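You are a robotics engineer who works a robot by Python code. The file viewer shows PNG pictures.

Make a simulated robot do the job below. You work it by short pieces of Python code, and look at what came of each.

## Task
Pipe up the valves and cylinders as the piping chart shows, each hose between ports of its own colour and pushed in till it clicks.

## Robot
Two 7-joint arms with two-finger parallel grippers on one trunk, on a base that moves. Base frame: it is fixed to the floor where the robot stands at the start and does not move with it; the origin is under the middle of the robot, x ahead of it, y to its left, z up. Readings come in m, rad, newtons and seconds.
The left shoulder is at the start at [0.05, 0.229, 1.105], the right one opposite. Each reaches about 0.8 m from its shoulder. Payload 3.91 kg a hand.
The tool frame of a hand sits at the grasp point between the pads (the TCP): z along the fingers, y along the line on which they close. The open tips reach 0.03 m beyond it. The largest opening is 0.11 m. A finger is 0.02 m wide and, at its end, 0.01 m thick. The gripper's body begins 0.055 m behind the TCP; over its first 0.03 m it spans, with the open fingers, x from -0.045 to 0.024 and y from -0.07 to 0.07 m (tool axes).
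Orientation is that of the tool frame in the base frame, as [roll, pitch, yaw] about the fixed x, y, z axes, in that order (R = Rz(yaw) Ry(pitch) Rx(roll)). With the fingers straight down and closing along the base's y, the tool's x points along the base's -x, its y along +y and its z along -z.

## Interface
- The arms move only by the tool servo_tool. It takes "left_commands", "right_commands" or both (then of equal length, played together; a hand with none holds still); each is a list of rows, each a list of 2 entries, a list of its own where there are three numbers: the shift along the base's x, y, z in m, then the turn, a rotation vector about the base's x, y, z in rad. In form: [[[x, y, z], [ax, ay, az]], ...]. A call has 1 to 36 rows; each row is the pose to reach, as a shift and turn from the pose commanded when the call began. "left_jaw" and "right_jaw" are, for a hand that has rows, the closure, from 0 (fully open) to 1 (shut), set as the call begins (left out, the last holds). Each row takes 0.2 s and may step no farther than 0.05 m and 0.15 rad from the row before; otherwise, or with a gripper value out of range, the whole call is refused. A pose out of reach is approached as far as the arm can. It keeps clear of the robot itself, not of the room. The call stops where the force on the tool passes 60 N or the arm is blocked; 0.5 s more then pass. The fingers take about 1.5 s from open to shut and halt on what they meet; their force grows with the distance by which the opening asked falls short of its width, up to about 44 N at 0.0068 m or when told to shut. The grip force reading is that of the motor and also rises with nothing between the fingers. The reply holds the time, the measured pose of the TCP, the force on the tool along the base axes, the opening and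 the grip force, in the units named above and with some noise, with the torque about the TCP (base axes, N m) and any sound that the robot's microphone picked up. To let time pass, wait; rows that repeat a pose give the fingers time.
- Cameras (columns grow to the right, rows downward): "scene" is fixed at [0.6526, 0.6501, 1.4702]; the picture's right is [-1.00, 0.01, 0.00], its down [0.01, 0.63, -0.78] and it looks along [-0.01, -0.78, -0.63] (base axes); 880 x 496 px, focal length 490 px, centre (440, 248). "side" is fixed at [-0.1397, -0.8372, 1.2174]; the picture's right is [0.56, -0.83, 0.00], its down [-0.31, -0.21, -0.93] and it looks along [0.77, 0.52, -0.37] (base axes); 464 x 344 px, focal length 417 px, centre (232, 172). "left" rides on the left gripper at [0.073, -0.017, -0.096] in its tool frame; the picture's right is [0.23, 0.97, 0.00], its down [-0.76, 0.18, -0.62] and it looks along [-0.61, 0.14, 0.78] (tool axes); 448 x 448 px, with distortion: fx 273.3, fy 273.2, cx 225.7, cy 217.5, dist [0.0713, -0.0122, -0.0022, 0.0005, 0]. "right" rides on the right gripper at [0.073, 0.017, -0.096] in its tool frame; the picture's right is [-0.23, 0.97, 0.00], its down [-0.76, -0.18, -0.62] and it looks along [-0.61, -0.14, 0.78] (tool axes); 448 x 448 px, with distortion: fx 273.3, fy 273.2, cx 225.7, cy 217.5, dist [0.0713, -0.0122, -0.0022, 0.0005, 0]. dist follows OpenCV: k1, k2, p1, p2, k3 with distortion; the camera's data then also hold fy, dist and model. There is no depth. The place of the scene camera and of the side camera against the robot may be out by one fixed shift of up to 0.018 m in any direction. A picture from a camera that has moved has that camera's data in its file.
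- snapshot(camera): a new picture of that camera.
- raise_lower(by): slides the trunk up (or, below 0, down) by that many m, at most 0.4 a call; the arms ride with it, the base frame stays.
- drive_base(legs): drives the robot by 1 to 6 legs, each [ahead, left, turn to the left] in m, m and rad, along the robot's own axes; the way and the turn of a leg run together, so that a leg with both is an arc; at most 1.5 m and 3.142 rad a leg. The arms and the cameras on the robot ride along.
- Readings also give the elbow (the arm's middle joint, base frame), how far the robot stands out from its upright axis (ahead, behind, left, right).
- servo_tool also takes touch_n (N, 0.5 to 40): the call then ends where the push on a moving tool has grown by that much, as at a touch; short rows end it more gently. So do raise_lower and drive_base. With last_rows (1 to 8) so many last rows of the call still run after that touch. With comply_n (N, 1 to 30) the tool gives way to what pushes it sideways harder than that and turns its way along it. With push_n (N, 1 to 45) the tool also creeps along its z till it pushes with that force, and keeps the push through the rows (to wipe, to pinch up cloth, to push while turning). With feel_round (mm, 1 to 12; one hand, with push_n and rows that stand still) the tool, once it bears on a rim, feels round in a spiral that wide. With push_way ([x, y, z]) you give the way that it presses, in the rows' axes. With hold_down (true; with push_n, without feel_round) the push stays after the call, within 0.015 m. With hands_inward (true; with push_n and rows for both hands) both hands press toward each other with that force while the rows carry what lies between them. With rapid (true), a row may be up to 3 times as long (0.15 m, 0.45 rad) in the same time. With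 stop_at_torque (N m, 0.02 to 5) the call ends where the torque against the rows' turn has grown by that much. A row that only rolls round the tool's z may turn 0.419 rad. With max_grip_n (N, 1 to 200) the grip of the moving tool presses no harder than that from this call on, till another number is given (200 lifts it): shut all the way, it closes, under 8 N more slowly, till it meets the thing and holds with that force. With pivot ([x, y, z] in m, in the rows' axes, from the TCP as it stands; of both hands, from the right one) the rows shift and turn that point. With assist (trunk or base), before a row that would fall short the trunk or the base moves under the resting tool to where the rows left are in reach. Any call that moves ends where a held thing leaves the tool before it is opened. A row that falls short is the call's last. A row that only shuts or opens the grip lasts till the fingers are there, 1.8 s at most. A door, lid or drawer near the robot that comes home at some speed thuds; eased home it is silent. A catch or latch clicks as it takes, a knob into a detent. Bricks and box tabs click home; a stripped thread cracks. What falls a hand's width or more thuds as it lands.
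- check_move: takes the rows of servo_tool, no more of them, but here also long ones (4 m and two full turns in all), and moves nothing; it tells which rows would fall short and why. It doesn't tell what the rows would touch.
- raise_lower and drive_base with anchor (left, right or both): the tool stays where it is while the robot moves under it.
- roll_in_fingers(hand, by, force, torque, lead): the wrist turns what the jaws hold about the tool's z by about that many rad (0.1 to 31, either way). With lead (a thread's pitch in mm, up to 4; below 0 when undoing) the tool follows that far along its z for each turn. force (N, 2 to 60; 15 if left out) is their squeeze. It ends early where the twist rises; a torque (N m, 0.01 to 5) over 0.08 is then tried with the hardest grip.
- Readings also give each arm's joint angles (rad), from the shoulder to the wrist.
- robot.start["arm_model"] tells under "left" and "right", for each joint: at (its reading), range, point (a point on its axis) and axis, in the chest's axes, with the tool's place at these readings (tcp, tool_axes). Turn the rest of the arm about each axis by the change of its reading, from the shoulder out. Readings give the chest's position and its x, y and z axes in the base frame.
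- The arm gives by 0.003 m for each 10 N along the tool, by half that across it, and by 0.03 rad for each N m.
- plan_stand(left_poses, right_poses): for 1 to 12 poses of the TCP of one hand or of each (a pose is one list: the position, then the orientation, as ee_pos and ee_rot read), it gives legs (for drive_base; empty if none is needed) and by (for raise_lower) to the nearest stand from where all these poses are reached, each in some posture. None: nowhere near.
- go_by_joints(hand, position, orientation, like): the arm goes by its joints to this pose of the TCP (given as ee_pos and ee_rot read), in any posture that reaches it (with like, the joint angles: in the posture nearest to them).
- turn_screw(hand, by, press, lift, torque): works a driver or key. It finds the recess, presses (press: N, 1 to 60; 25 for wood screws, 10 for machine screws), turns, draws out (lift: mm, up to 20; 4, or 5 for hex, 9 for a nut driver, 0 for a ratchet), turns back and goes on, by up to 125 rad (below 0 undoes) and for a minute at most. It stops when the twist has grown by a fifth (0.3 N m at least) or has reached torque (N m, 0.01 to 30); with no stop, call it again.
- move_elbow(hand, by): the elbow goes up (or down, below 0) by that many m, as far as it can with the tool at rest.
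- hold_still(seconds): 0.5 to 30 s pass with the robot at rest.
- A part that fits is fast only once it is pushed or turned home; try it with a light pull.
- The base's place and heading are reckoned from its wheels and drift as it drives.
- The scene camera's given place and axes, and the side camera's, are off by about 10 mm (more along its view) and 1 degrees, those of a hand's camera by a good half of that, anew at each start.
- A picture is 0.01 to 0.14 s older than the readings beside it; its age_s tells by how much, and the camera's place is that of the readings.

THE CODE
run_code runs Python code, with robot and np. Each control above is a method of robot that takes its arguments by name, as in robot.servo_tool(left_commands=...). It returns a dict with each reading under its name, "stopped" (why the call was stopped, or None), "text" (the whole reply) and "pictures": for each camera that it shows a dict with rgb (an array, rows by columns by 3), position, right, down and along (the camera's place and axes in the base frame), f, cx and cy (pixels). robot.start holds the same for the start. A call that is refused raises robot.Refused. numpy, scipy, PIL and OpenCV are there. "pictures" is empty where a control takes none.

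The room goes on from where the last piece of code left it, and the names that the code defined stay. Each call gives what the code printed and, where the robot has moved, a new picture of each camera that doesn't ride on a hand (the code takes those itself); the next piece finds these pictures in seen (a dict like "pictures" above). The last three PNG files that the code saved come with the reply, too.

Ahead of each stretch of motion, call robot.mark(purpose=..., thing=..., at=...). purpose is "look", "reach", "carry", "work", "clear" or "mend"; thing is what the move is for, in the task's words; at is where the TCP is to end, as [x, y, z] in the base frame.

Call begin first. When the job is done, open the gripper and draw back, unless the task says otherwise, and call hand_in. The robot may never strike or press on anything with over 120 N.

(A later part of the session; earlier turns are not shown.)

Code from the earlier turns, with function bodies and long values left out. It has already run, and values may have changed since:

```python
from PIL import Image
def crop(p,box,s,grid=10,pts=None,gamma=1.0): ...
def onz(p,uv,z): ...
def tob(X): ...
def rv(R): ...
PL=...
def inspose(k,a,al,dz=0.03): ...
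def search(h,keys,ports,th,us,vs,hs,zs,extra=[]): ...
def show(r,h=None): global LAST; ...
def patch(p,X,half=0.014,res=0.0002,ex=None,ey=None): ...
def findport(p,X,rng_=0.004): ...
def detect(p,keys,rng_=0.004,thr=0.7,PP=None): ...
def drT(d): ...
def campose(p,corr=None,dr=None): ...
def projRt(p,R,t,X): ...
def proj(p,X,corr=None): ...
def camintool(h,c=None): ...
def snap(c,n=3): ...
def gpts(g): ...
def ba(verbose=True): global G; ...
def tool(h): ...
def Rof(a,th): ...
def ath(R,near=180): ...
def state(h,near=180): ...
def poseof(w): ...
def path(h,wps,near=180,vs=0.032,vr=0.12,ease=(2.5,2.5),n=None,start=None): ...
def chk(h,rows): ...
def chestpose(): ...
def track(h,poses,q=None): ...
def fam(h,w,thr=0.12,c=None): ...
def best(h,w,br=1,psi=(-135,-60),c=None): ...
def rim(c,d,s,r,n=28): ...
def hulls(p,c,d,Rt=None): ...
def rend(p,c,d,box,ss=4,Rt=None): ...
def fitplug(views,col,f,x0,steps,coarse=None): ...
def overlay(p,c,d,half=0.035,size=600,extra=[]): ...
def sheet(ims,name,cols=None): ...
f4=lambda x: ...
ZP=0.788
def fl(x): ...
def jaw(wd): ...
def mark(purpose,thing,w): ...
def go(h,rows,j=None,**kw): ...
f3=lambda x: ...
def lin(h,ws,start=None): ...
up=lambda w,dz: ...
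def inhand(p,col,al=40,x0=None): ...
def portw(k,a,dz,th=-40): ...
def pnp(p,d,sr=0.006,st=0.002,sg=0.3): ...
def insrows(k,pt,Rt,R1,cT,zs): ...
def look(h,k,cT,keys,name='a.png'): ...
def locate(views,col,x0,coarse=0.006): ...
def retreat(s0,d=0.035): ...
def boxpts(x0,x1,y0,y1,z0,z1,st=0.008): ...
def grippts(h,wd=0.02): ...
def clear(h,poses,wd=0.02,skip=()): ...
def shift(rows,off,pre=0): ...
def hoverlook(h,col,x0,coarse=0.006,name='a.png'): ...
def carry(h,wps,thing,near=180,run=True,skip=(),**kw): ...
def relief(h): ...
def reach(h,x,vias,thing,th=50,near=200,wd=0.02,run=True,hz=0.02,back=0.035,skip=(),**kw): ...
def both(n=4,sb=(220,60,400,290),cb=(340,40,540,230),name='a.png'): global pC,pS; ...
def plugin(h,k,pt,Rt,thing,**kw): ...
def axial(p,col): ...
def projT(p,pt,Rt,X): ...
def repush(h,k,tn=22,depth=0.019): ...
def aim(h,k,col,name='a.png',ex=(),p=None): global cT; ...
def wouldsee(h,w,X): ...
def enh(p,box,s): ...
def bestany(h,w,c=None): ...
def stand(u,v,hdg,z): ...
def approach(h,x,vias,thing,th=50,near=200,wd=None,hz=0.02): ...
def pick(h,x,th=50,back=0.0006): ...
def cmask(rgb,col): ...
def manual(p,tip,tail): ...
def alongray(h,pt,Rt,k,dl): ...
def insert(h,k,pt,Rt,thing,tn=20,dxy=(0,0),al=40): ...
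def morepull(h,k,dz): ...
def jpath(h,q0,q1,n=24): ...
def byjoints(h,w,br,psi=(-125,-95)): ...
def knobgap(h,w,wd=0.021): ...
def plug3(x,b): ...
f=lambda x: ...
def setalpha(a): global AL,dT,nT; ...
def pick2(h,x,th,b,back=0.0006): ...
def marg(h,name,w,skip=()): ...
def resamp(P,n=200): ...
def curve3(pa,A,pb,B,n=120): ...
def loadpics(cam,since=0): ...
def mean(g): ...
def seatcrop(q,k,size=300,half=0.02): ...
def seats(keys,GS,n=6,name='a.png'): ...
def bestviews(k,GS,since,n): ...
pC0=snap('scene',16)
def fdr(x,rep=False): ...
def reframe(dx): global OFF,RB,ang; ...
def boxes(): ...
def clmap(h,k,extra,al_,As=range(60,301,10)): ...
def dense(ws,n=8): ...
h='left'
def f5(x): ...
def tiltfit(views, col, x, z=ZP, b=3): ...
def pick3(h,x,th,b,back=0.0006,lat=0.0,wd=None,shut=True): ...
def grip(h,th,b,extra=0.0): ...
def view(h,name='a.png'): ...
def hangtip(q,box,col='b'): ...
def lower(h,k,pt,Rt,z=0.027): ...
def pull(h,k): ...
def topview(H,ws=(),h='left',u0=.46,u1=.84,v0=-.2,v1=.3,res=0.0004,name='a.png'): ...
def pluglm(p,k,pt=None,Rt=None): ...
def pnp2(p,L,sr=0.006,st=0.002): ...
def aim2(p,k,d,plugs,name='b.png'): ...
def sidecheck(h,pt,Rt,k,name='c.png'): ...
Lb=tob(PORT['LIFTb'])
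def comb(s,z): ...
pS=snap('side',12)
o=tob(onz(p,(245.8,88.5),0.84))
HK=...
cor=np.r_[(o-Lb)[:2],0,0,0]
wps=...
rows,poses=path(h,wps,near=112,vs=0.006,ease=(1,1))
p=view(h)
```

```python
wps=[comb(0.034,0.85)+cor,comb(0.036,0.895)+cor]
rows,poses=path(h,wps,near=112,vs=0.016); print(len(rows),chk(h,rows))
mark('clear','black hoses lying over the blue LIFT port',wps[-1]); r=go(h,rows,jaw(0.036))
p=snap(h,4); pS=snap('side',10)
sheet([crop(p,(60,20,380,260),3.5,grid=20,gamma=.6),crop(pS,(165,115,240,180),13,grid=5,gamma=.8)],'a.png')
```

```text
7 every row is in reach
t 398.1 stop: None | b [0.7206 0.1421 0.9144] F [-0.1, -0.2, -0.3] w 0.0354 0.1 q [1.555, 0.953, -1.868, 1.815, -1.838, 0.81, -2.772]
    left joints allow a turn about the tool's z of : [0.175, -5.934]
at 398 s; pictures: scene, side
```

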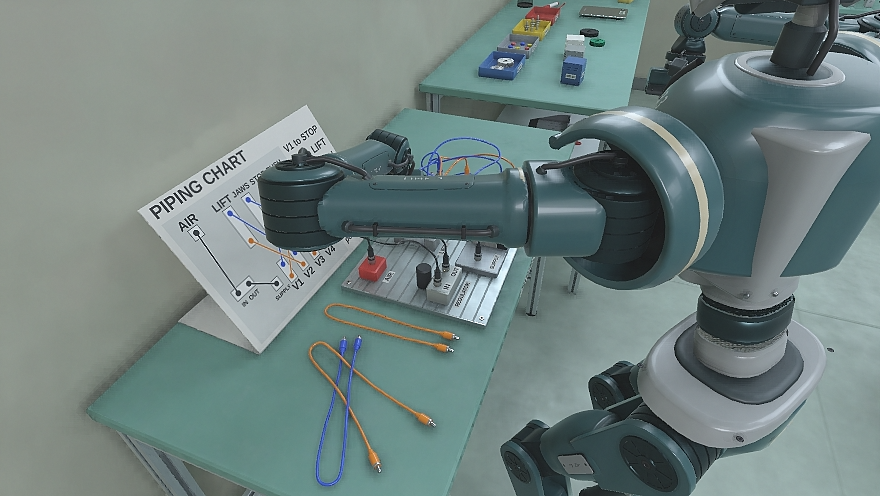

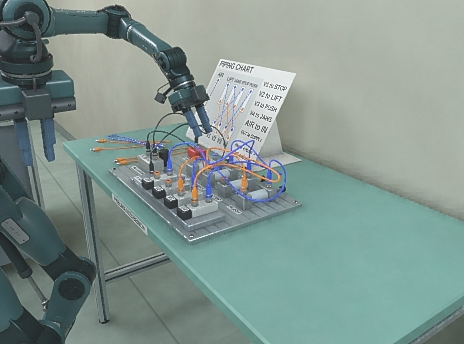

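View /workdir/runs/start0/a.png

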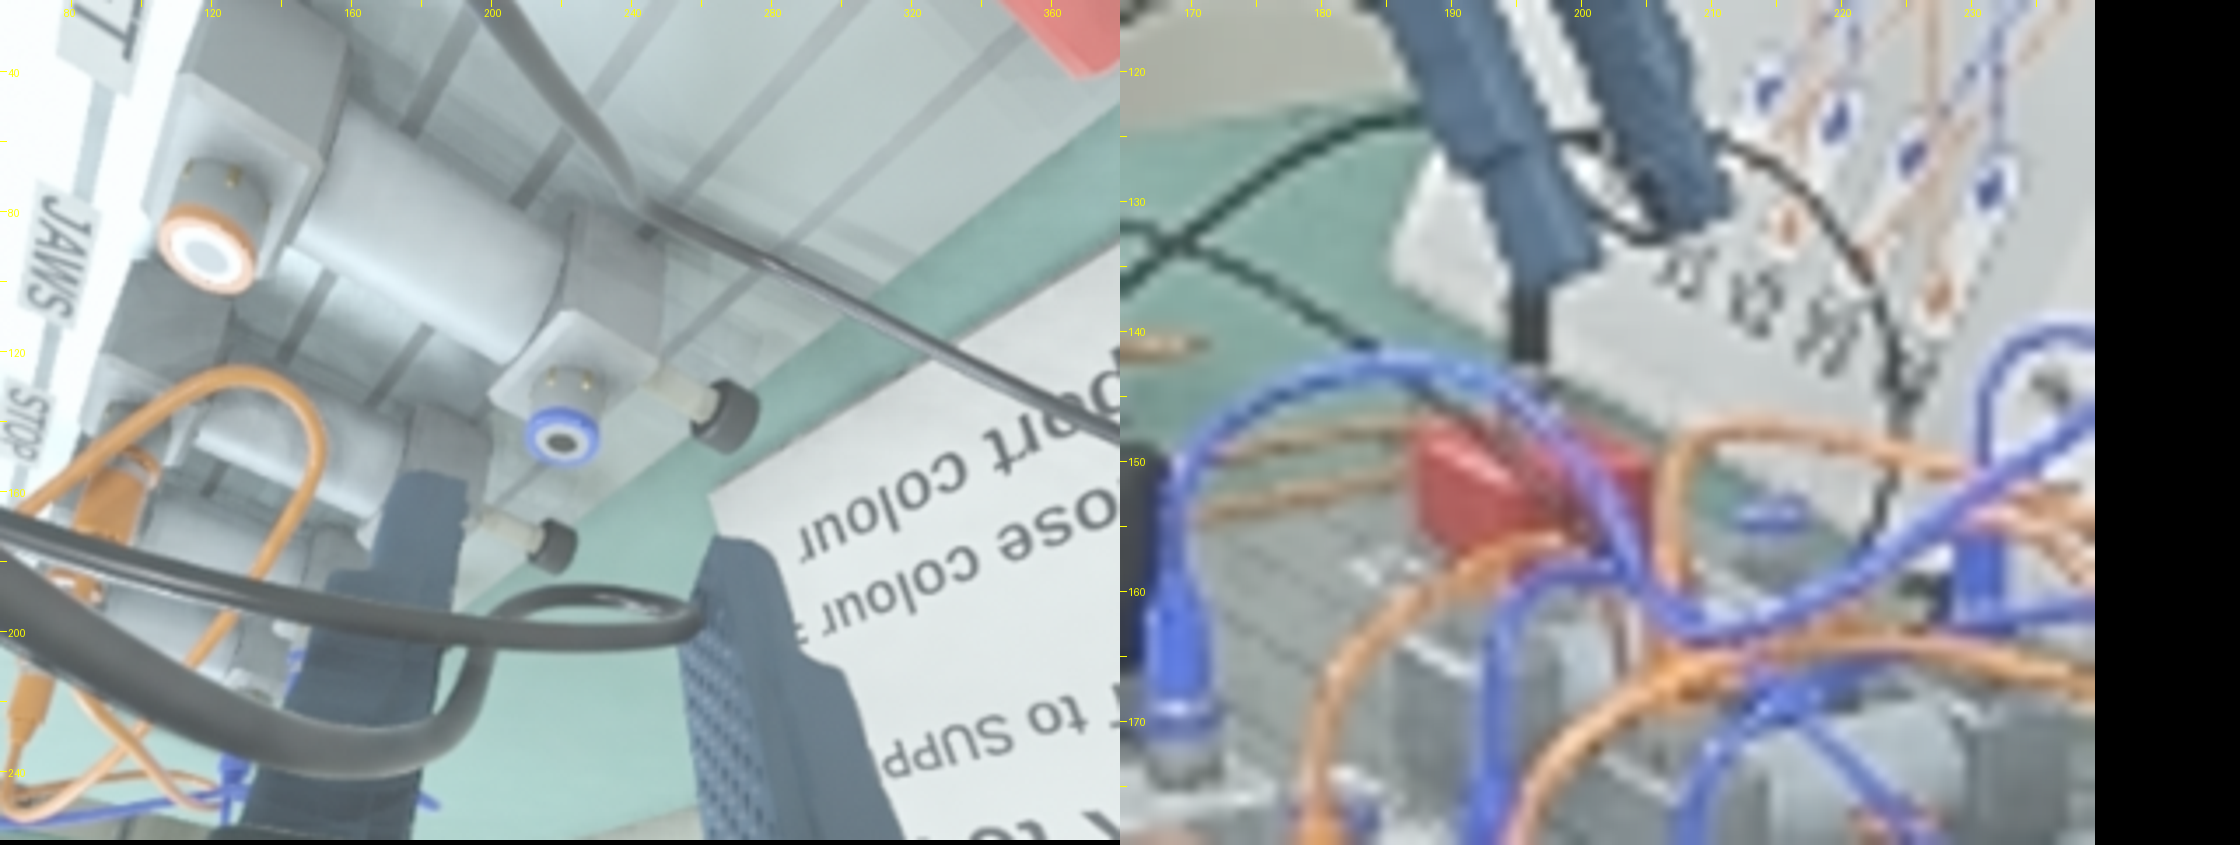

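```python
pC=snap('scene',12)
PL['B1R']=locate([pC],'b',manual(pC,(359.5,335.5),(356,351)),0.003); PL['B1L']=locate([pC],'b',manual(pC,(344,337.5),(342.5,354)),0.003)
for k in ('B1R','B1L'): PL[k][2]%=360
sheet([crop(pC,(295,300,465,495),5.5),overlay(pC,*f3(PL['B1R']),half=.05)],'a.png')
x=PL['B1R'].copy(); marg(h,'B1R',np.r_[x[:2],ZP,x[2],50])
dd=PL['B1L'][:2]-x[:2]; a_=np.radians(x[2]); print('other plug ahead, left',dd@[np.cos(a_),np.sin(a_)],dd@[-np.sin(a_),np.cos(a_)])
wH=np.r_[x[:2],ZP+.022,x[2],50]
wps=[[0.722,0.145,0.97,116,-22],[0.71,0.22,1.03,160,0],[0.69,0.34,0.98,245,28],up(wH,0.04)-[0,0,0,6,5],wH]
rows,poses=path(h,wps,near=130); T=track(h,poses); print(len(rows),[float(round(t[1],2)) for t in T],np.round(T[-1][2],2)); print(chk(h,rows[:36]),clear(h,poses,0.02))
```

```text
manual [  0.6911   0.387  -71.4905] 0.03474694345453868
plug [  0.6924   0.3861 -74.113 ] 0.97
manual [  0.7119   0.4008 -64.1267] 0.03675266199204876
plug [  0.7141   0.3983 -66.9012] 1.0
B1R [286.  50.] br0 0.64 [-0.51  0.65  0.46  1.78  1.55 -1.05  1.97] br1 0.64 [-1.59  1.05 -1.17] (26.4, 'table') (26.4, 'table') (132.6, 'table')
other plug ahead, left -0.005799646349969865 0.024238061161902722
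33 [0.22, 0.21, 0.23, 0.29, 0.38, 0.47, 0.56, 0.5, 0.46, 0.42, 0.39, 0.37, 0.36, 0.35, 0.35, 0.36, 0.37, 0.39, 0.41, 0.44, 0.48, 0.52, 0.57, 0.63, 0.62, 0.6, 0.58, 0.58, 0.58, 0.6, 0.63, 0.51, 0.47] [ 1.25  1.66 -2.09  1.83 -0.04  0.34 -2.08]
every row is in reach {'body': (48.4, 'table', 32), 'cam': (92.0, 'INplug', 0), 'wrist': (86.3, 'table', 32), 'fing': (67.3, 'LIFTb', 0)}
at 398 s; pictures: scene, side, a.png
```

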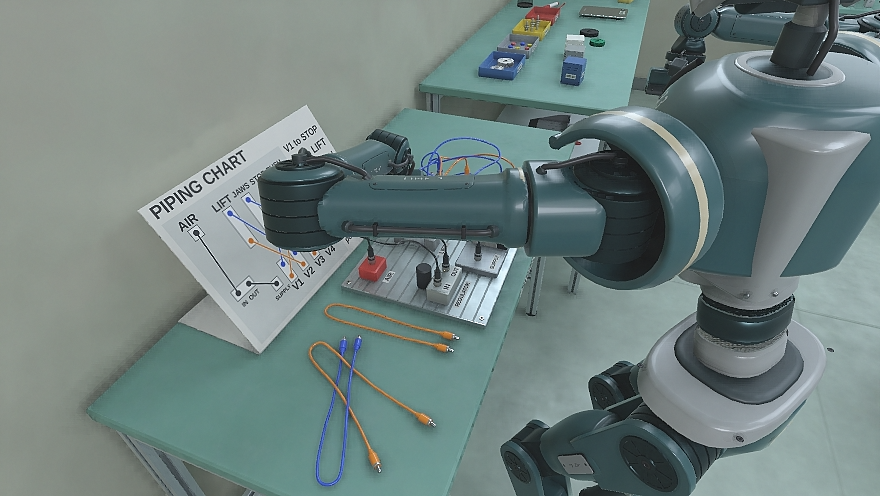

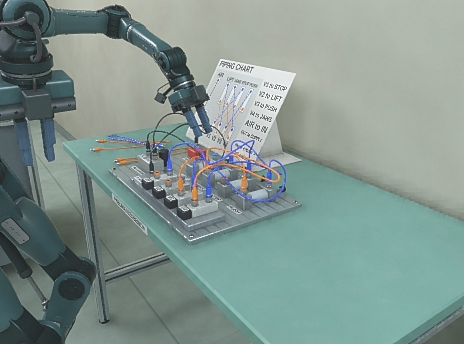

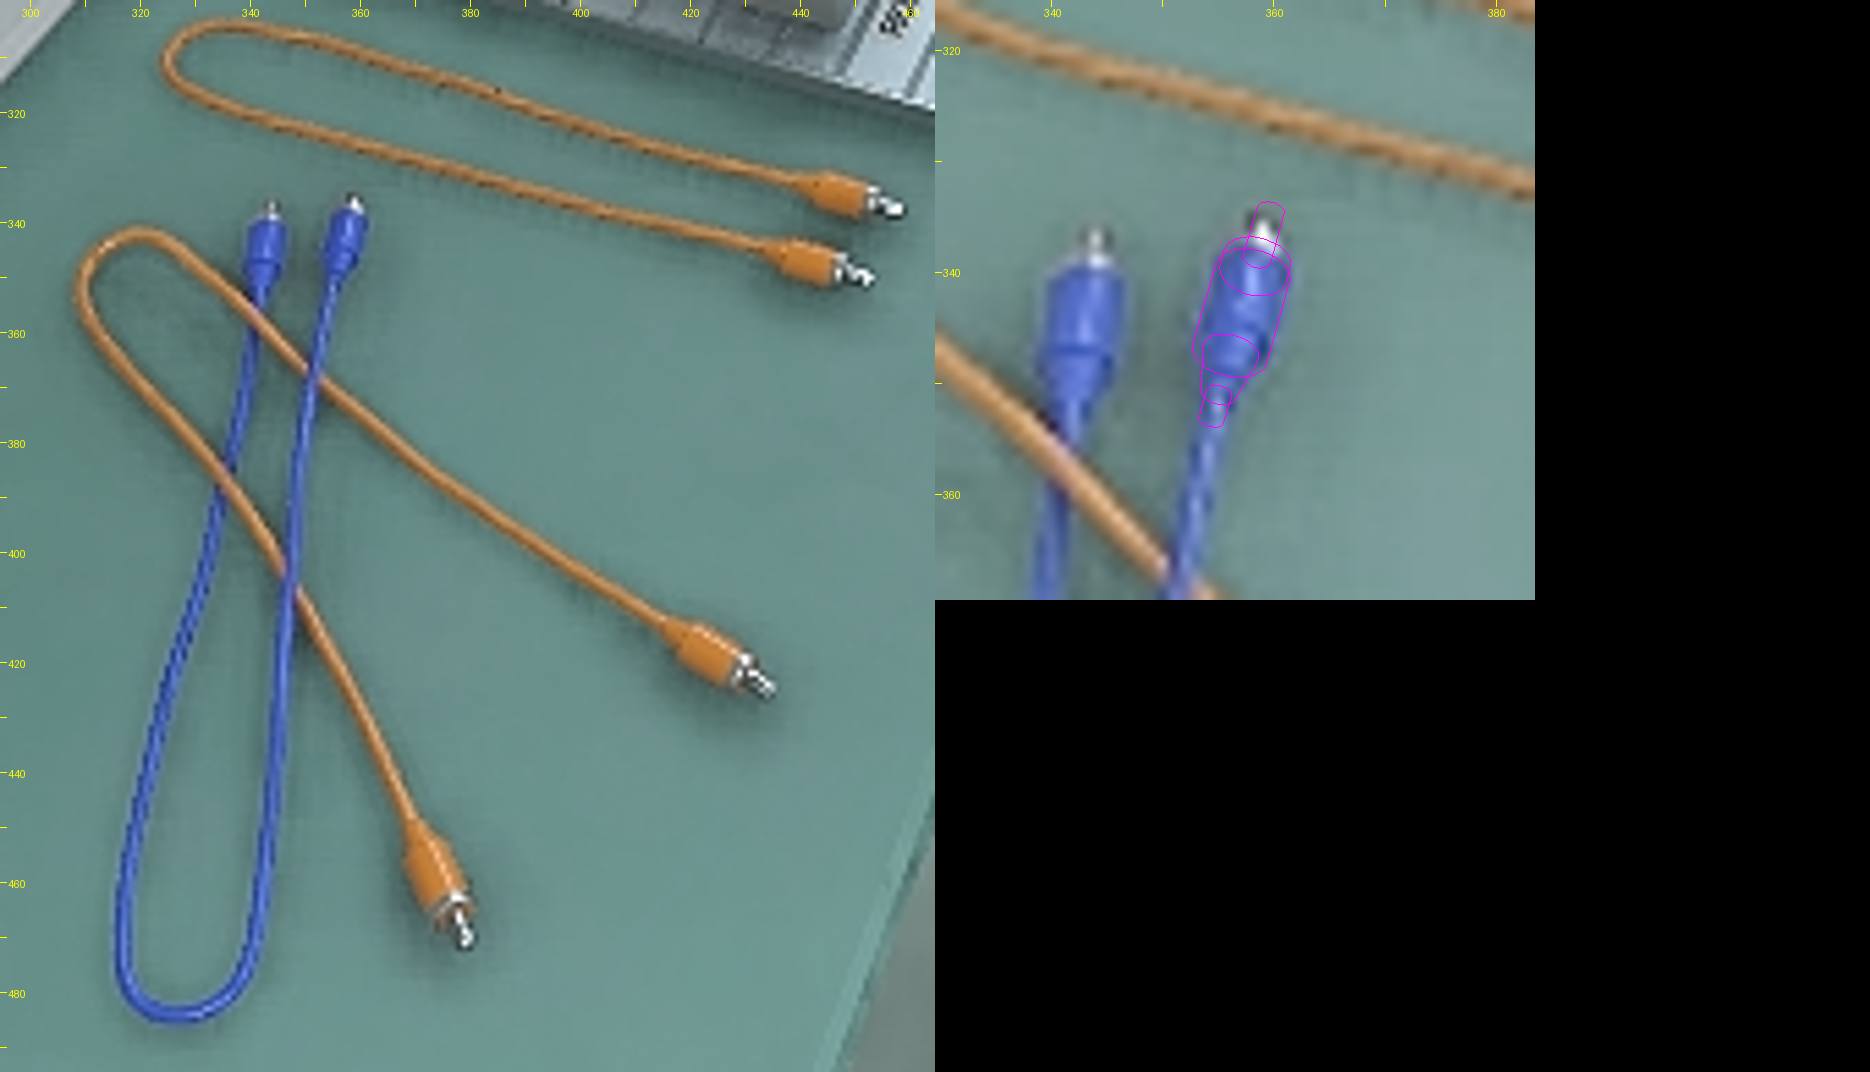

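```python
mark('reach','blue hose for V2 to LIFT',wH); r=go(h,rows,jaw(0.0175))
p,x=hoverlook(h,'b',x,coarse=0.003); xo=locate([p],'b',PL['B1L'],0.003); pS=snap('side',10); pC=snap('scene',6)
sheet([crop(pS,(140,110,250,185),10,grid=10,gamma=.8),crop(pC,(340,140,520,300),750/160)],'b.png')
```

```text
t 405.1 stop: None | b [0.6887 0.3999 0.8303] F [0.0, 0.2, 0.0] w 0.0174 0.1 q [1.754, 1.702, -2.546, 1.826, -0.298, 0.346, -1.861]
    left joints allow a turn about the tool's z of : [1.222, -5.236]
plug [  0.6921   0.3873 289.1094] 1.02
hand [  0.6945   0.3847   0.8114 285.9174  49.6869]
plug [  0.7147   0.3995 294.7061] -0.45
at 405 s; pictures: scene, side, a.png
```

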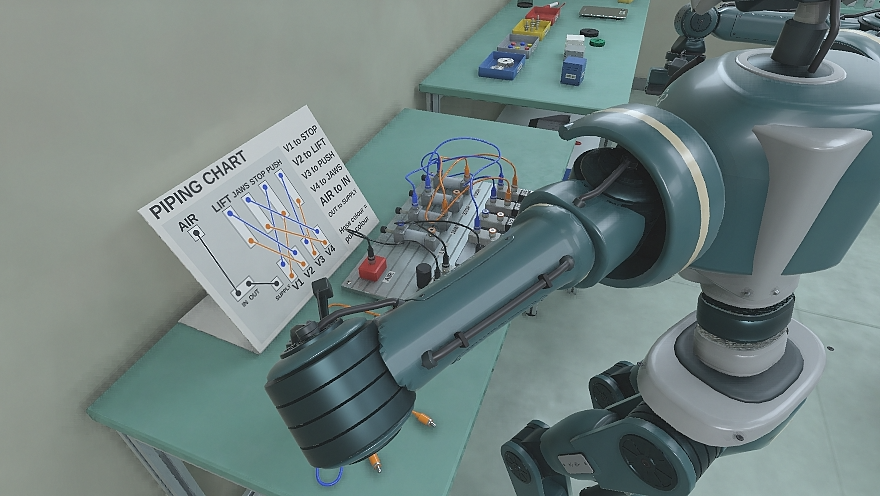

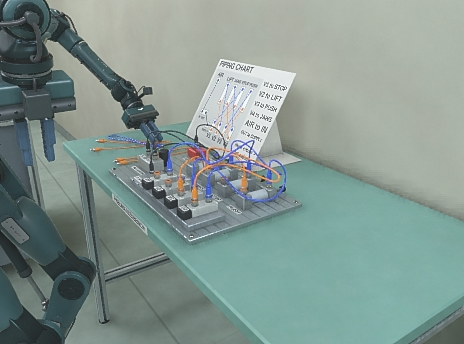

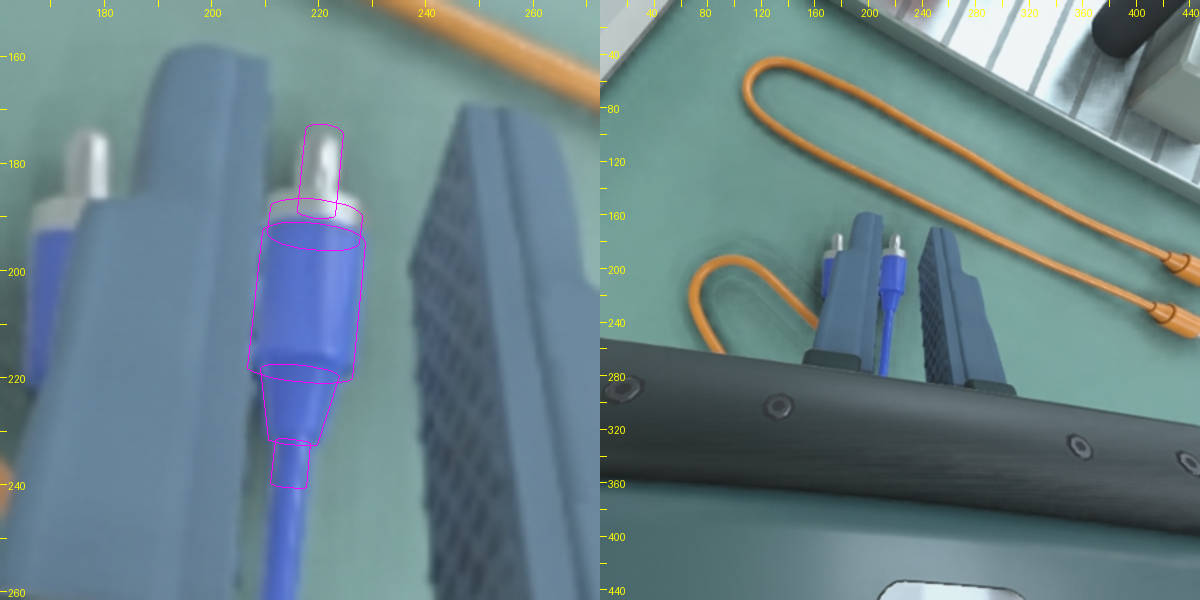

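View /workdir/runs/start0/b.png

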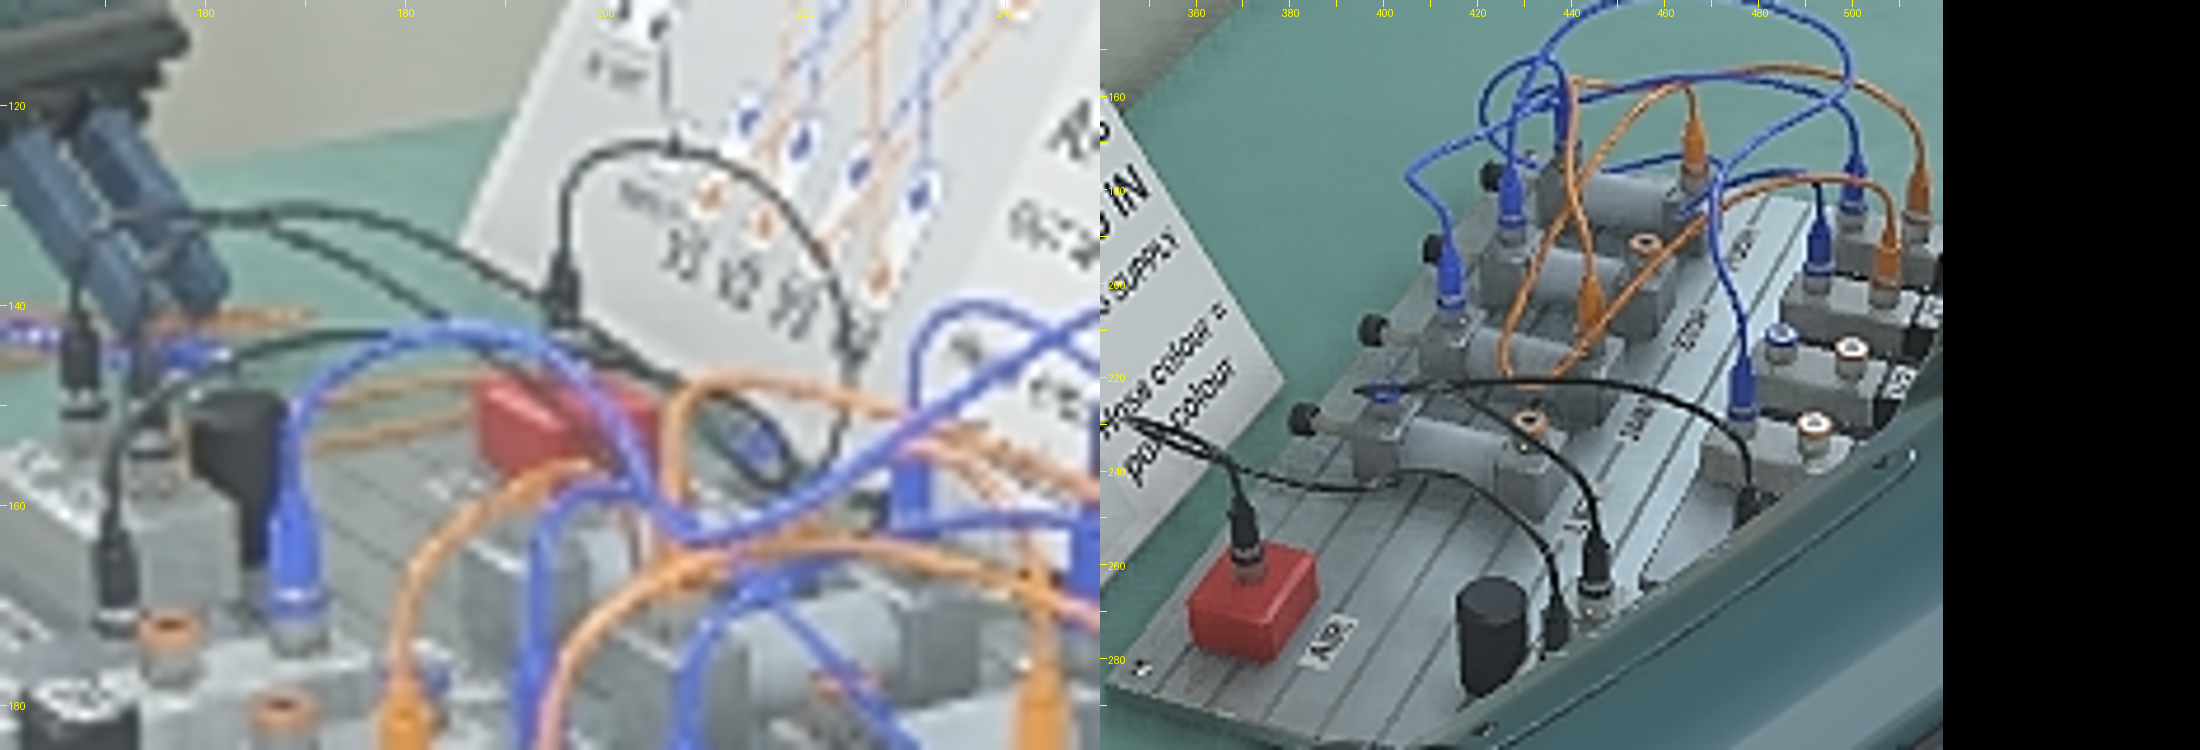

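```python
pS=snap('side',16); pC=snap('scene',16)
sheet([crop(pS,(198,138,232,170),27,grid=2,gamma=.8),crop(pC,(384,206,430,240),25,grid=2,gamma=.8)],'a.png'); tiltfit([p,pC0],'b',x) if False else None
```

```text
at 405 s; pictures: none, as the robot has not moved
```

View /workdir/runs/start0/a.png

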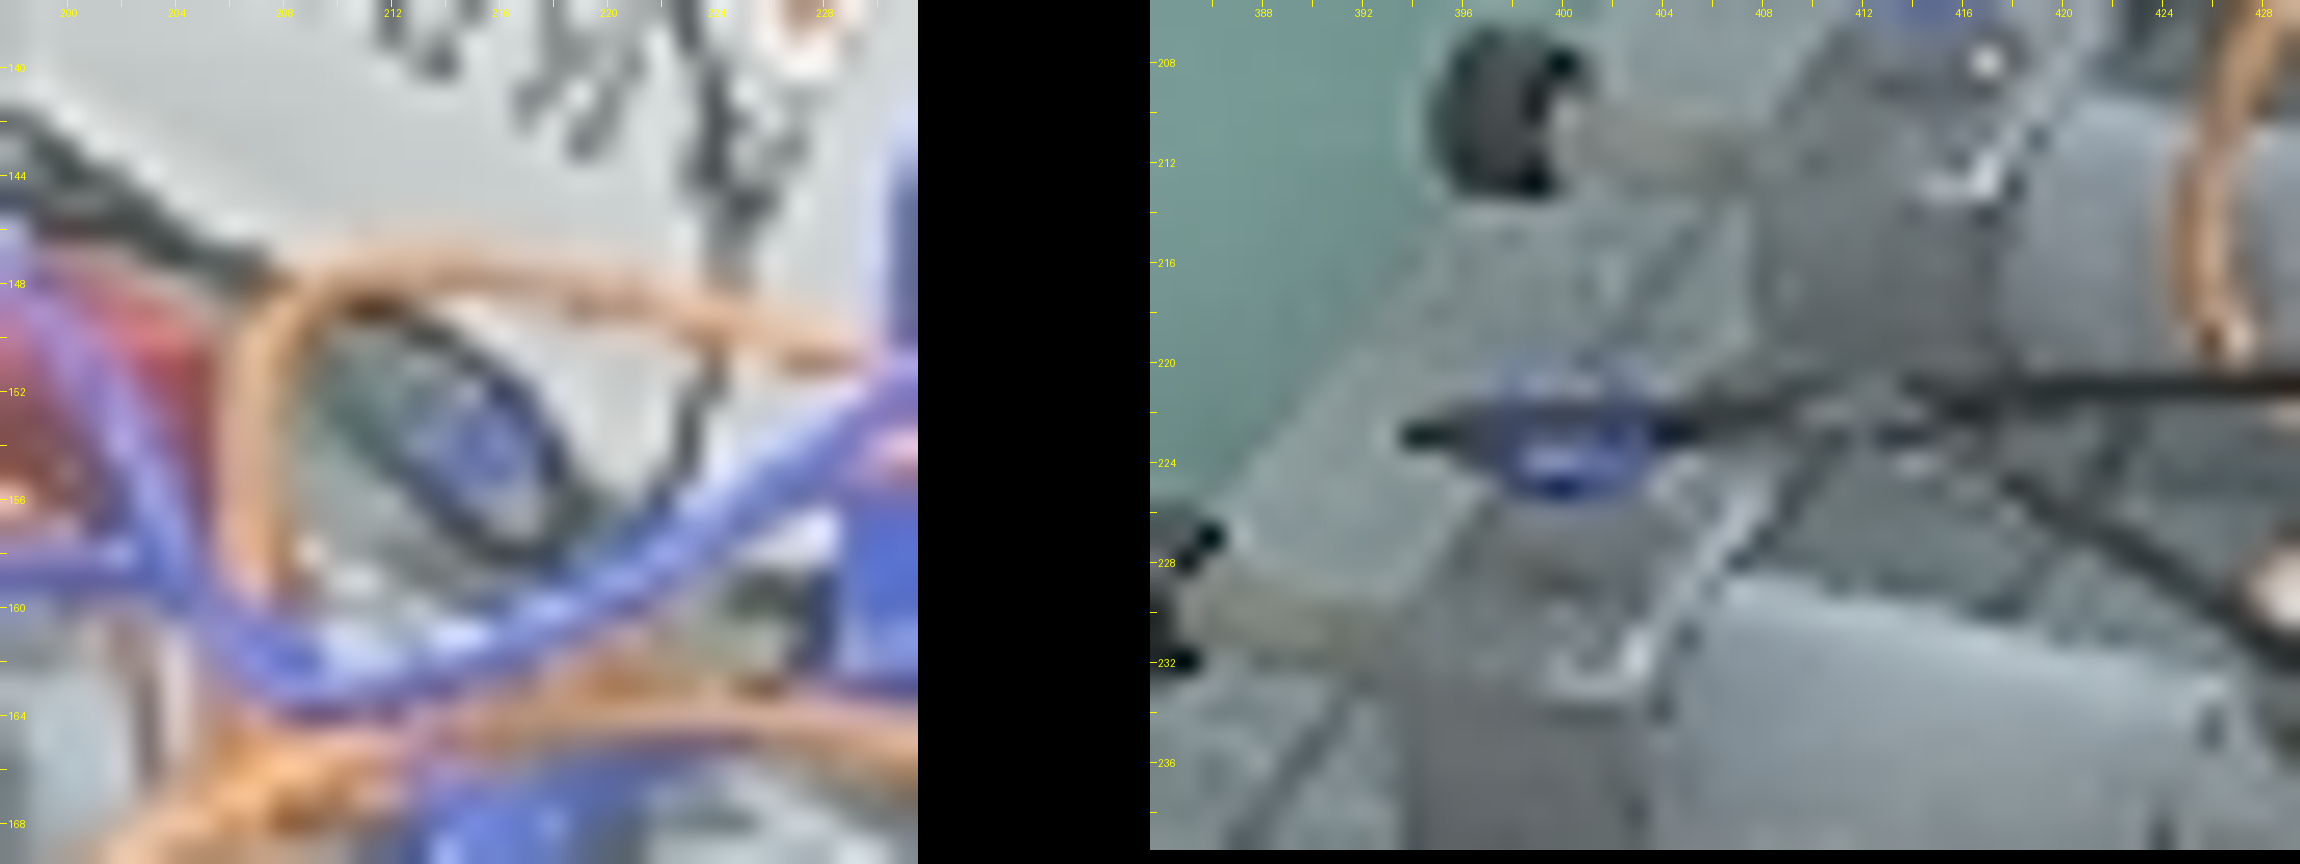

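```python
pCb=loadpics('scene',0); 
import collections
cand=[g for g in pCb]; 
def scene_at(nmax,n=10):
    js=[j for g in pCb for j in g if j['n']<=nmax][-n:]; q=dict(js[-1]); q['rgb']=np.mean([np.asarray(Image.open(j['file']).convert('RGB'),float) for j in js],0); return q
allj=[j for g in pCb for j in g]; print([j['n'] for j in allj[-45:]])
```

```text
[1188, 1189, 1218, 1234, 1252, 1256, 1263, 1288, 1306, 1307, 1308, 1309, 1310, 1311, 1312, 1313, 1314, 1315, 1316, 1317, 1318, 1321, 1337, 1338, 1339, 1340, 1341, 1342, 1343, 1360, 1361, 1362, 1363, 1364, 1365, 1366, 1367, 1368, 1369, 1370, 1371, 1372, 1373, 1374, 1375]
at 405 s; pictures: none, as the robot has not moved
```

```python
q=scene_at(1318,10); tiltfit([p,q],'b',x)
wps=[[0.688,0.40,0.87,286,52],[0.69,0.47,1.08,284,68],[0.69,0.50,1.25,288,80],[0.68,0.46,1.35,288,83]]
rows,poses=path(h,wps,near=280,start=poseof(np.r_[x[:2],ZP,x[2],46])); T=track(h,poses); print([float(round(t[1],2)) for t in T],max(t[0] for t in T)); 
for t in T[::3]: print(np.round(t[2],2))
p0,R0=tool(h); print(chk(h,lin(h,[np.r_[x[:2],ZP,x[2],46]])+[[fl(p_-p0),fl(rv(R_@R0.T))] for p_,R_ in poses]))
```

```text
-4 [(array([  0.6922,   0.3873, 289.8635]), 1.01), (array([  0.692 ,   0.3867, 285.2327]), 0.976)]
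0 [(array([  0.6921,   0.3873, 289.1072]), 1.02), (array([  0.6924,   0.3862, 286.0539]), 0.969)]
4 [(array([  0.6921,   0.3876, 288.5627]), 1.017), (array([  0.692 ,   0.3868, 287.2283]), 0.956)]
8 [(array([  0.6921,   0.3879, 288.1253]), 1.01), (array([  0.6917,   0.3871, 287.9438]), 0.942)]
12 [(array([  0.6921,   0.3881, 287.5397]), 1.001), (array([  0.6914,   0.3875, 289.0328]), 0.923)]
16 [(array([  0.6921,   0.3883, 287.0276]), 0.99), (array([  0.691 ,   0.388 , 289.8348]), 0.899)]
[0.14, 0.33, 0.48, 0.57, 0.55, 0.55, 0.52, 0.47, 0.43, 0.4, 0.37, 0.35, 0.33, 0.31, 0.3, 0.31, 0.32, 0.35, 0.37, 0.39, 0.41] 7.42486872251285e-05
[ 1.59  1.66 -2.43  1.85 -0.25  0.25 -1.86]
[ 1.32  1.86 -1.98  1.95 -0.41  0.46 -1.7 ]
[ 1.29  2.05 -1.76  1.96 -0.35  0.71 -1.67]
[ 1.31  2.17 -1.59  1.91 -0.27  0.95 -1.61]
[ 1.35  2.24 -1.41  1.85 -0.18  1.1  -1.48]
[ 1.39  2.26 -1.21  1.79 -0.13  1.16 -1.28]
[ 1.36  2.2  -0.94  1.76 -0.15  1.14 -1.03]
every row is in reach
at 405 s; pictures: scene, side
```

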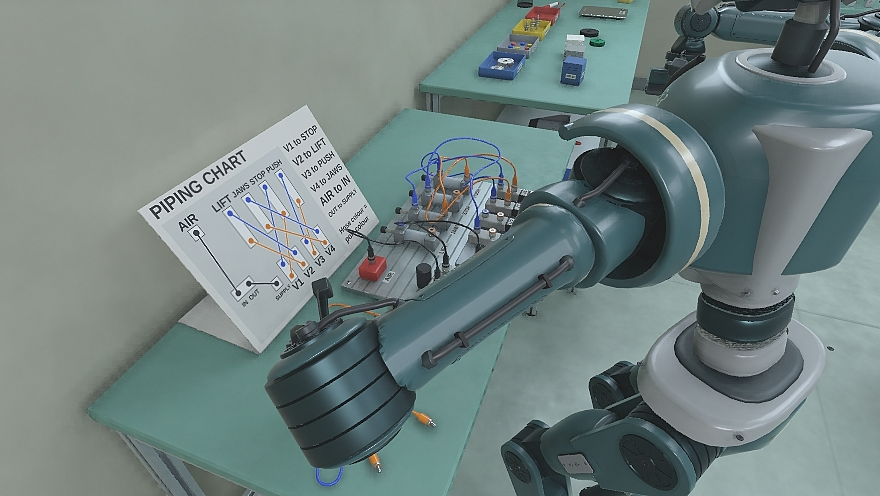

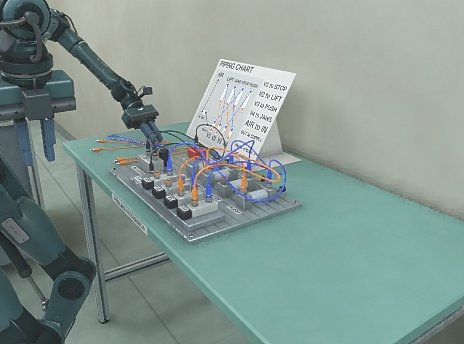

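```python
def pick3(h,x,th,b,back=0.0006,lat=0.0,wd=None,shut=True):
    dv=np.array([np.cos(np.radians(x[2])),np.sin(np.radians(x[2]))]); c=x[:2]-back*dv+lat*np.array([-dv[1],dv[0]])
    w=np.array([c[0],c[1],ZP,x[2],th]); z0=state(h,x[2])[2]-ZP
    zs=[z for z in (.034,.029,.024,.019,.014,.009) if z<z0-.003]+[.005,.002,.0008,-.0002,-.0012,-.0022,-.0032,-.0042,-.0052]
    r=go(h,lin(h,[up(w,z) for z in zs]),None if wd is None else jaw(wd),touch_n=2.5); s=state(h,x[2]); print('at',s)
    if not r['stopped'] or abs(s[2]-0.7878)>0.0018: print('UNEXPECTED'); return False
    return grip(h,th,b) if shut else True
x=np.array([0.6921,0.3875,288.7])
ok=pick3(h,x,47,3,lat=-0.0007); p=view(h); print(ok)
```

```text
t 407.3 stop: stopped in row 9 (left hand): the force on the tool changed by as much as was asked; the commanded pose now lies on the row's line, as far along as the tool got | b [0.6832 0.4021 0.8081] F [0.2, 0.8, 0.8] w 0.0173 0.0 q [1.667, 1.628, -2.559, 1.822, -0.003, 0.246, -2.112]
    left joints allow a turn about the tool's z of : [0.873, -5.236]
    stopped in row 9 (left hand) : the force on the tool changed by as much as was asked; the commanded pose now lies on the row's line, as far along as the tool got
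at [  0.6898   0.3876   0.789  288.3924  47.0593]
rise 0.0008232172615298141
t 408.3 stop: None | b [0.6847 0.4019 0.8084] F [0.6, -0.5, 0.1] w 0.0103 43.6 q [1.658, 1.634, -2.546, 1.826, -0.024, 0.246, -2.093]
    left_mean force : [-0.62, 0.33, -0.14]
    right_mean force : [-0.3, -0.08, -0.58]
    left joints allow a turn about the tool's z of : [0.873, -5.236]
True
at 408 s; pictures: scene, side, a.png
```

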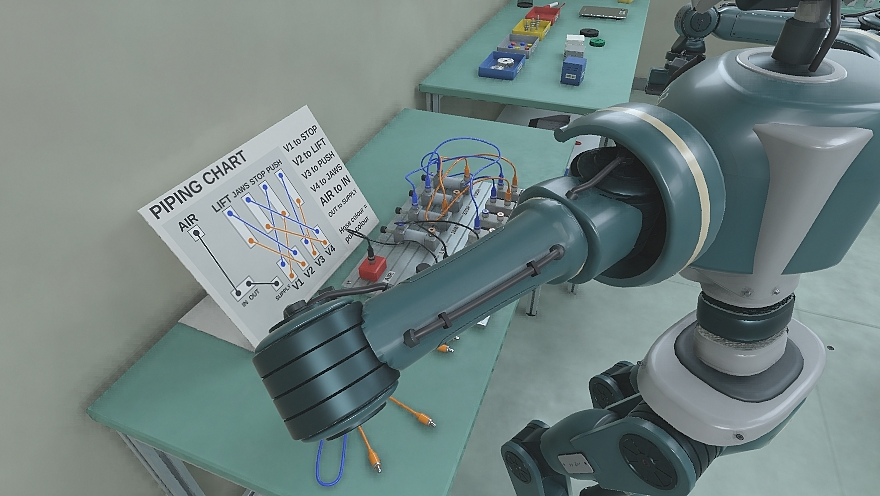

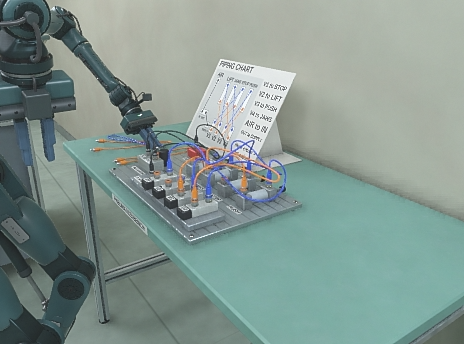

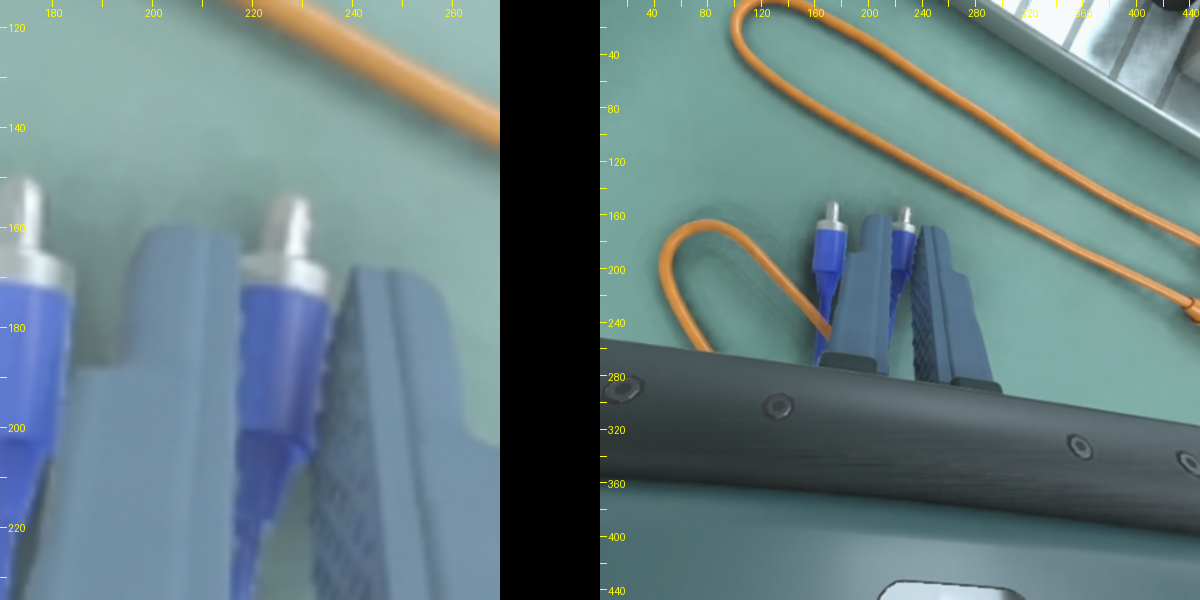

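```python
wps=[[0.688,0.40,0.87,286,52],[0.69,0.46,1.08,284,68],[0.69,0.47,1.24,288,80],[0.675,0.43,1.345,286,83]]
if carry(h,wps,'blue hose out of the tangle',near=280,ease=(2.5,5)):
    both(1,sb=(40,0,240,200),cb=(200,200,520,496))
```

```text
22 every row is in reach {'body': (86.8, 'table', 0), 'cam': (193.6, 'table', 0), 'wrist': (124.2, 'table', 0), 'fing': (128.6, 'board', 0)}
t 413.2 stop: None | b [0.6683 0.4541 1.3526] F [0.3, -0.6, 0.8] w 0.0103 44.5 q [1.304, 2.164, -0.827, 1.845, -0.147, 1.04, -0.951]
    left joints allow a turn about the tool's z of : [2.443, -4.538]
at 413 s; pictures: scene, side, a.png
```

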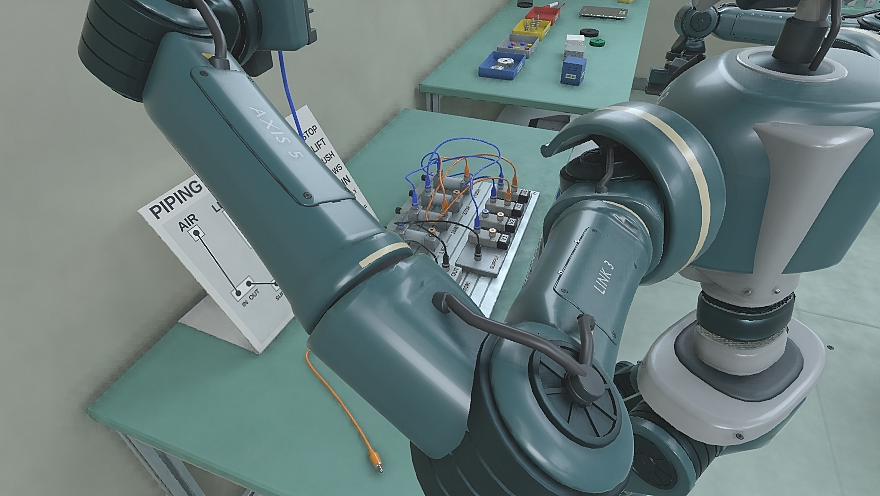

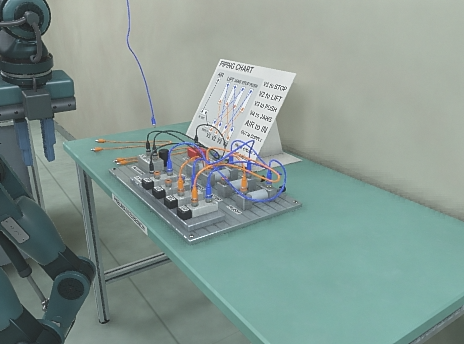

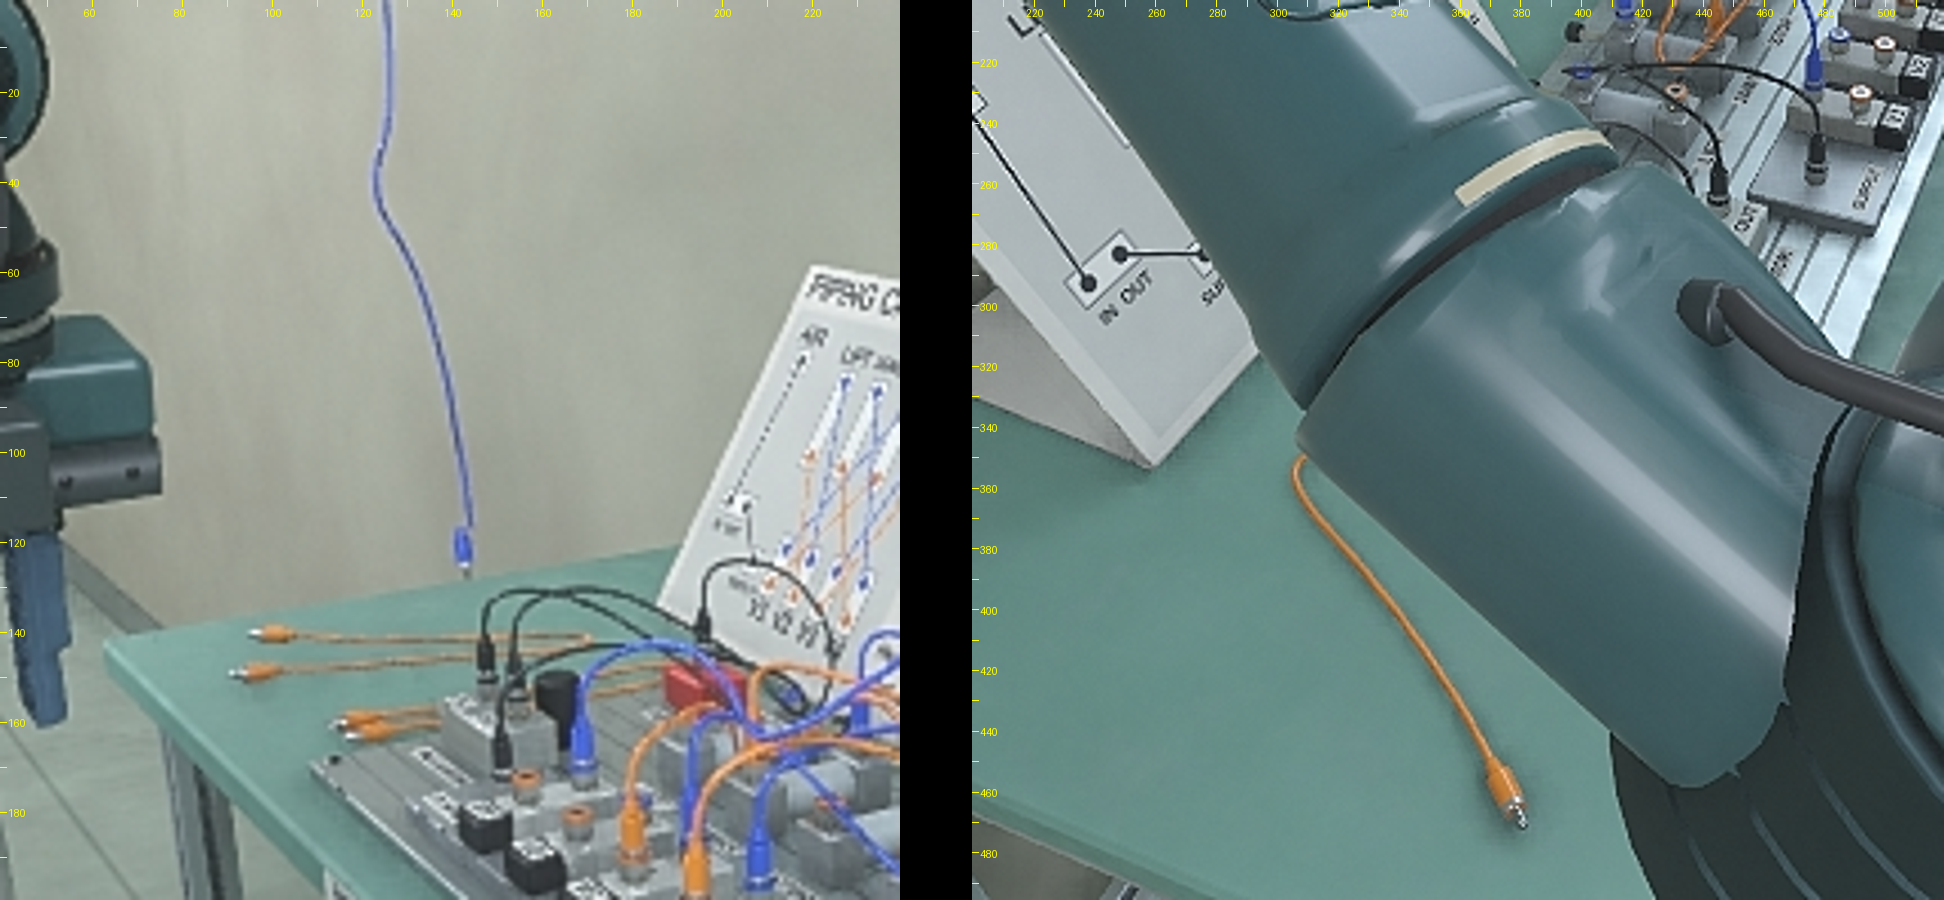

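```python
def swing(n=14,col='b',box=(85,95,175,128)):
    o=[]
    for i in range(n):
        a=snap('side',1); o.append(hangtip(a,box,col)[0])
    o=np.array(o); print(o.T.tolist()); return o
o=swing()
```

```text
[[148, 143, 136, 133, 128, 124, 122, 122, 125, 128, 133, 139, 144, 146], [119, 116, 114, 112, 111, 110, 111, 114, 117, 119, 121, 122, 122, 121]]
at 418 s; pictures: none, as the robot has not moved
```

```python
r=robot.hold_still(seconds=6); show(r,h); o=swing(12)
```

```text
t 428.0 stop: None | b [0.6683 0.4544 1.3524] F [-0.2, -0.1, -0.7] w 0.0103 44.3 q [1.304, 2.164, -0.829, 1.845, -0.145, 1.04, -0.953]
    left_mean force : [0.0, 0.04, -0.32]
    right_mean force : [0.02, 0.06, 0.01]
[[130, 131, 133, 135, 137, 138, 141, 141, 141, 138, 136, 135], [118, 120, 121, 122, 122, 122, 121, 120, 118, 113, 112, 112]]
at 429 s; pictures: scene, side
```

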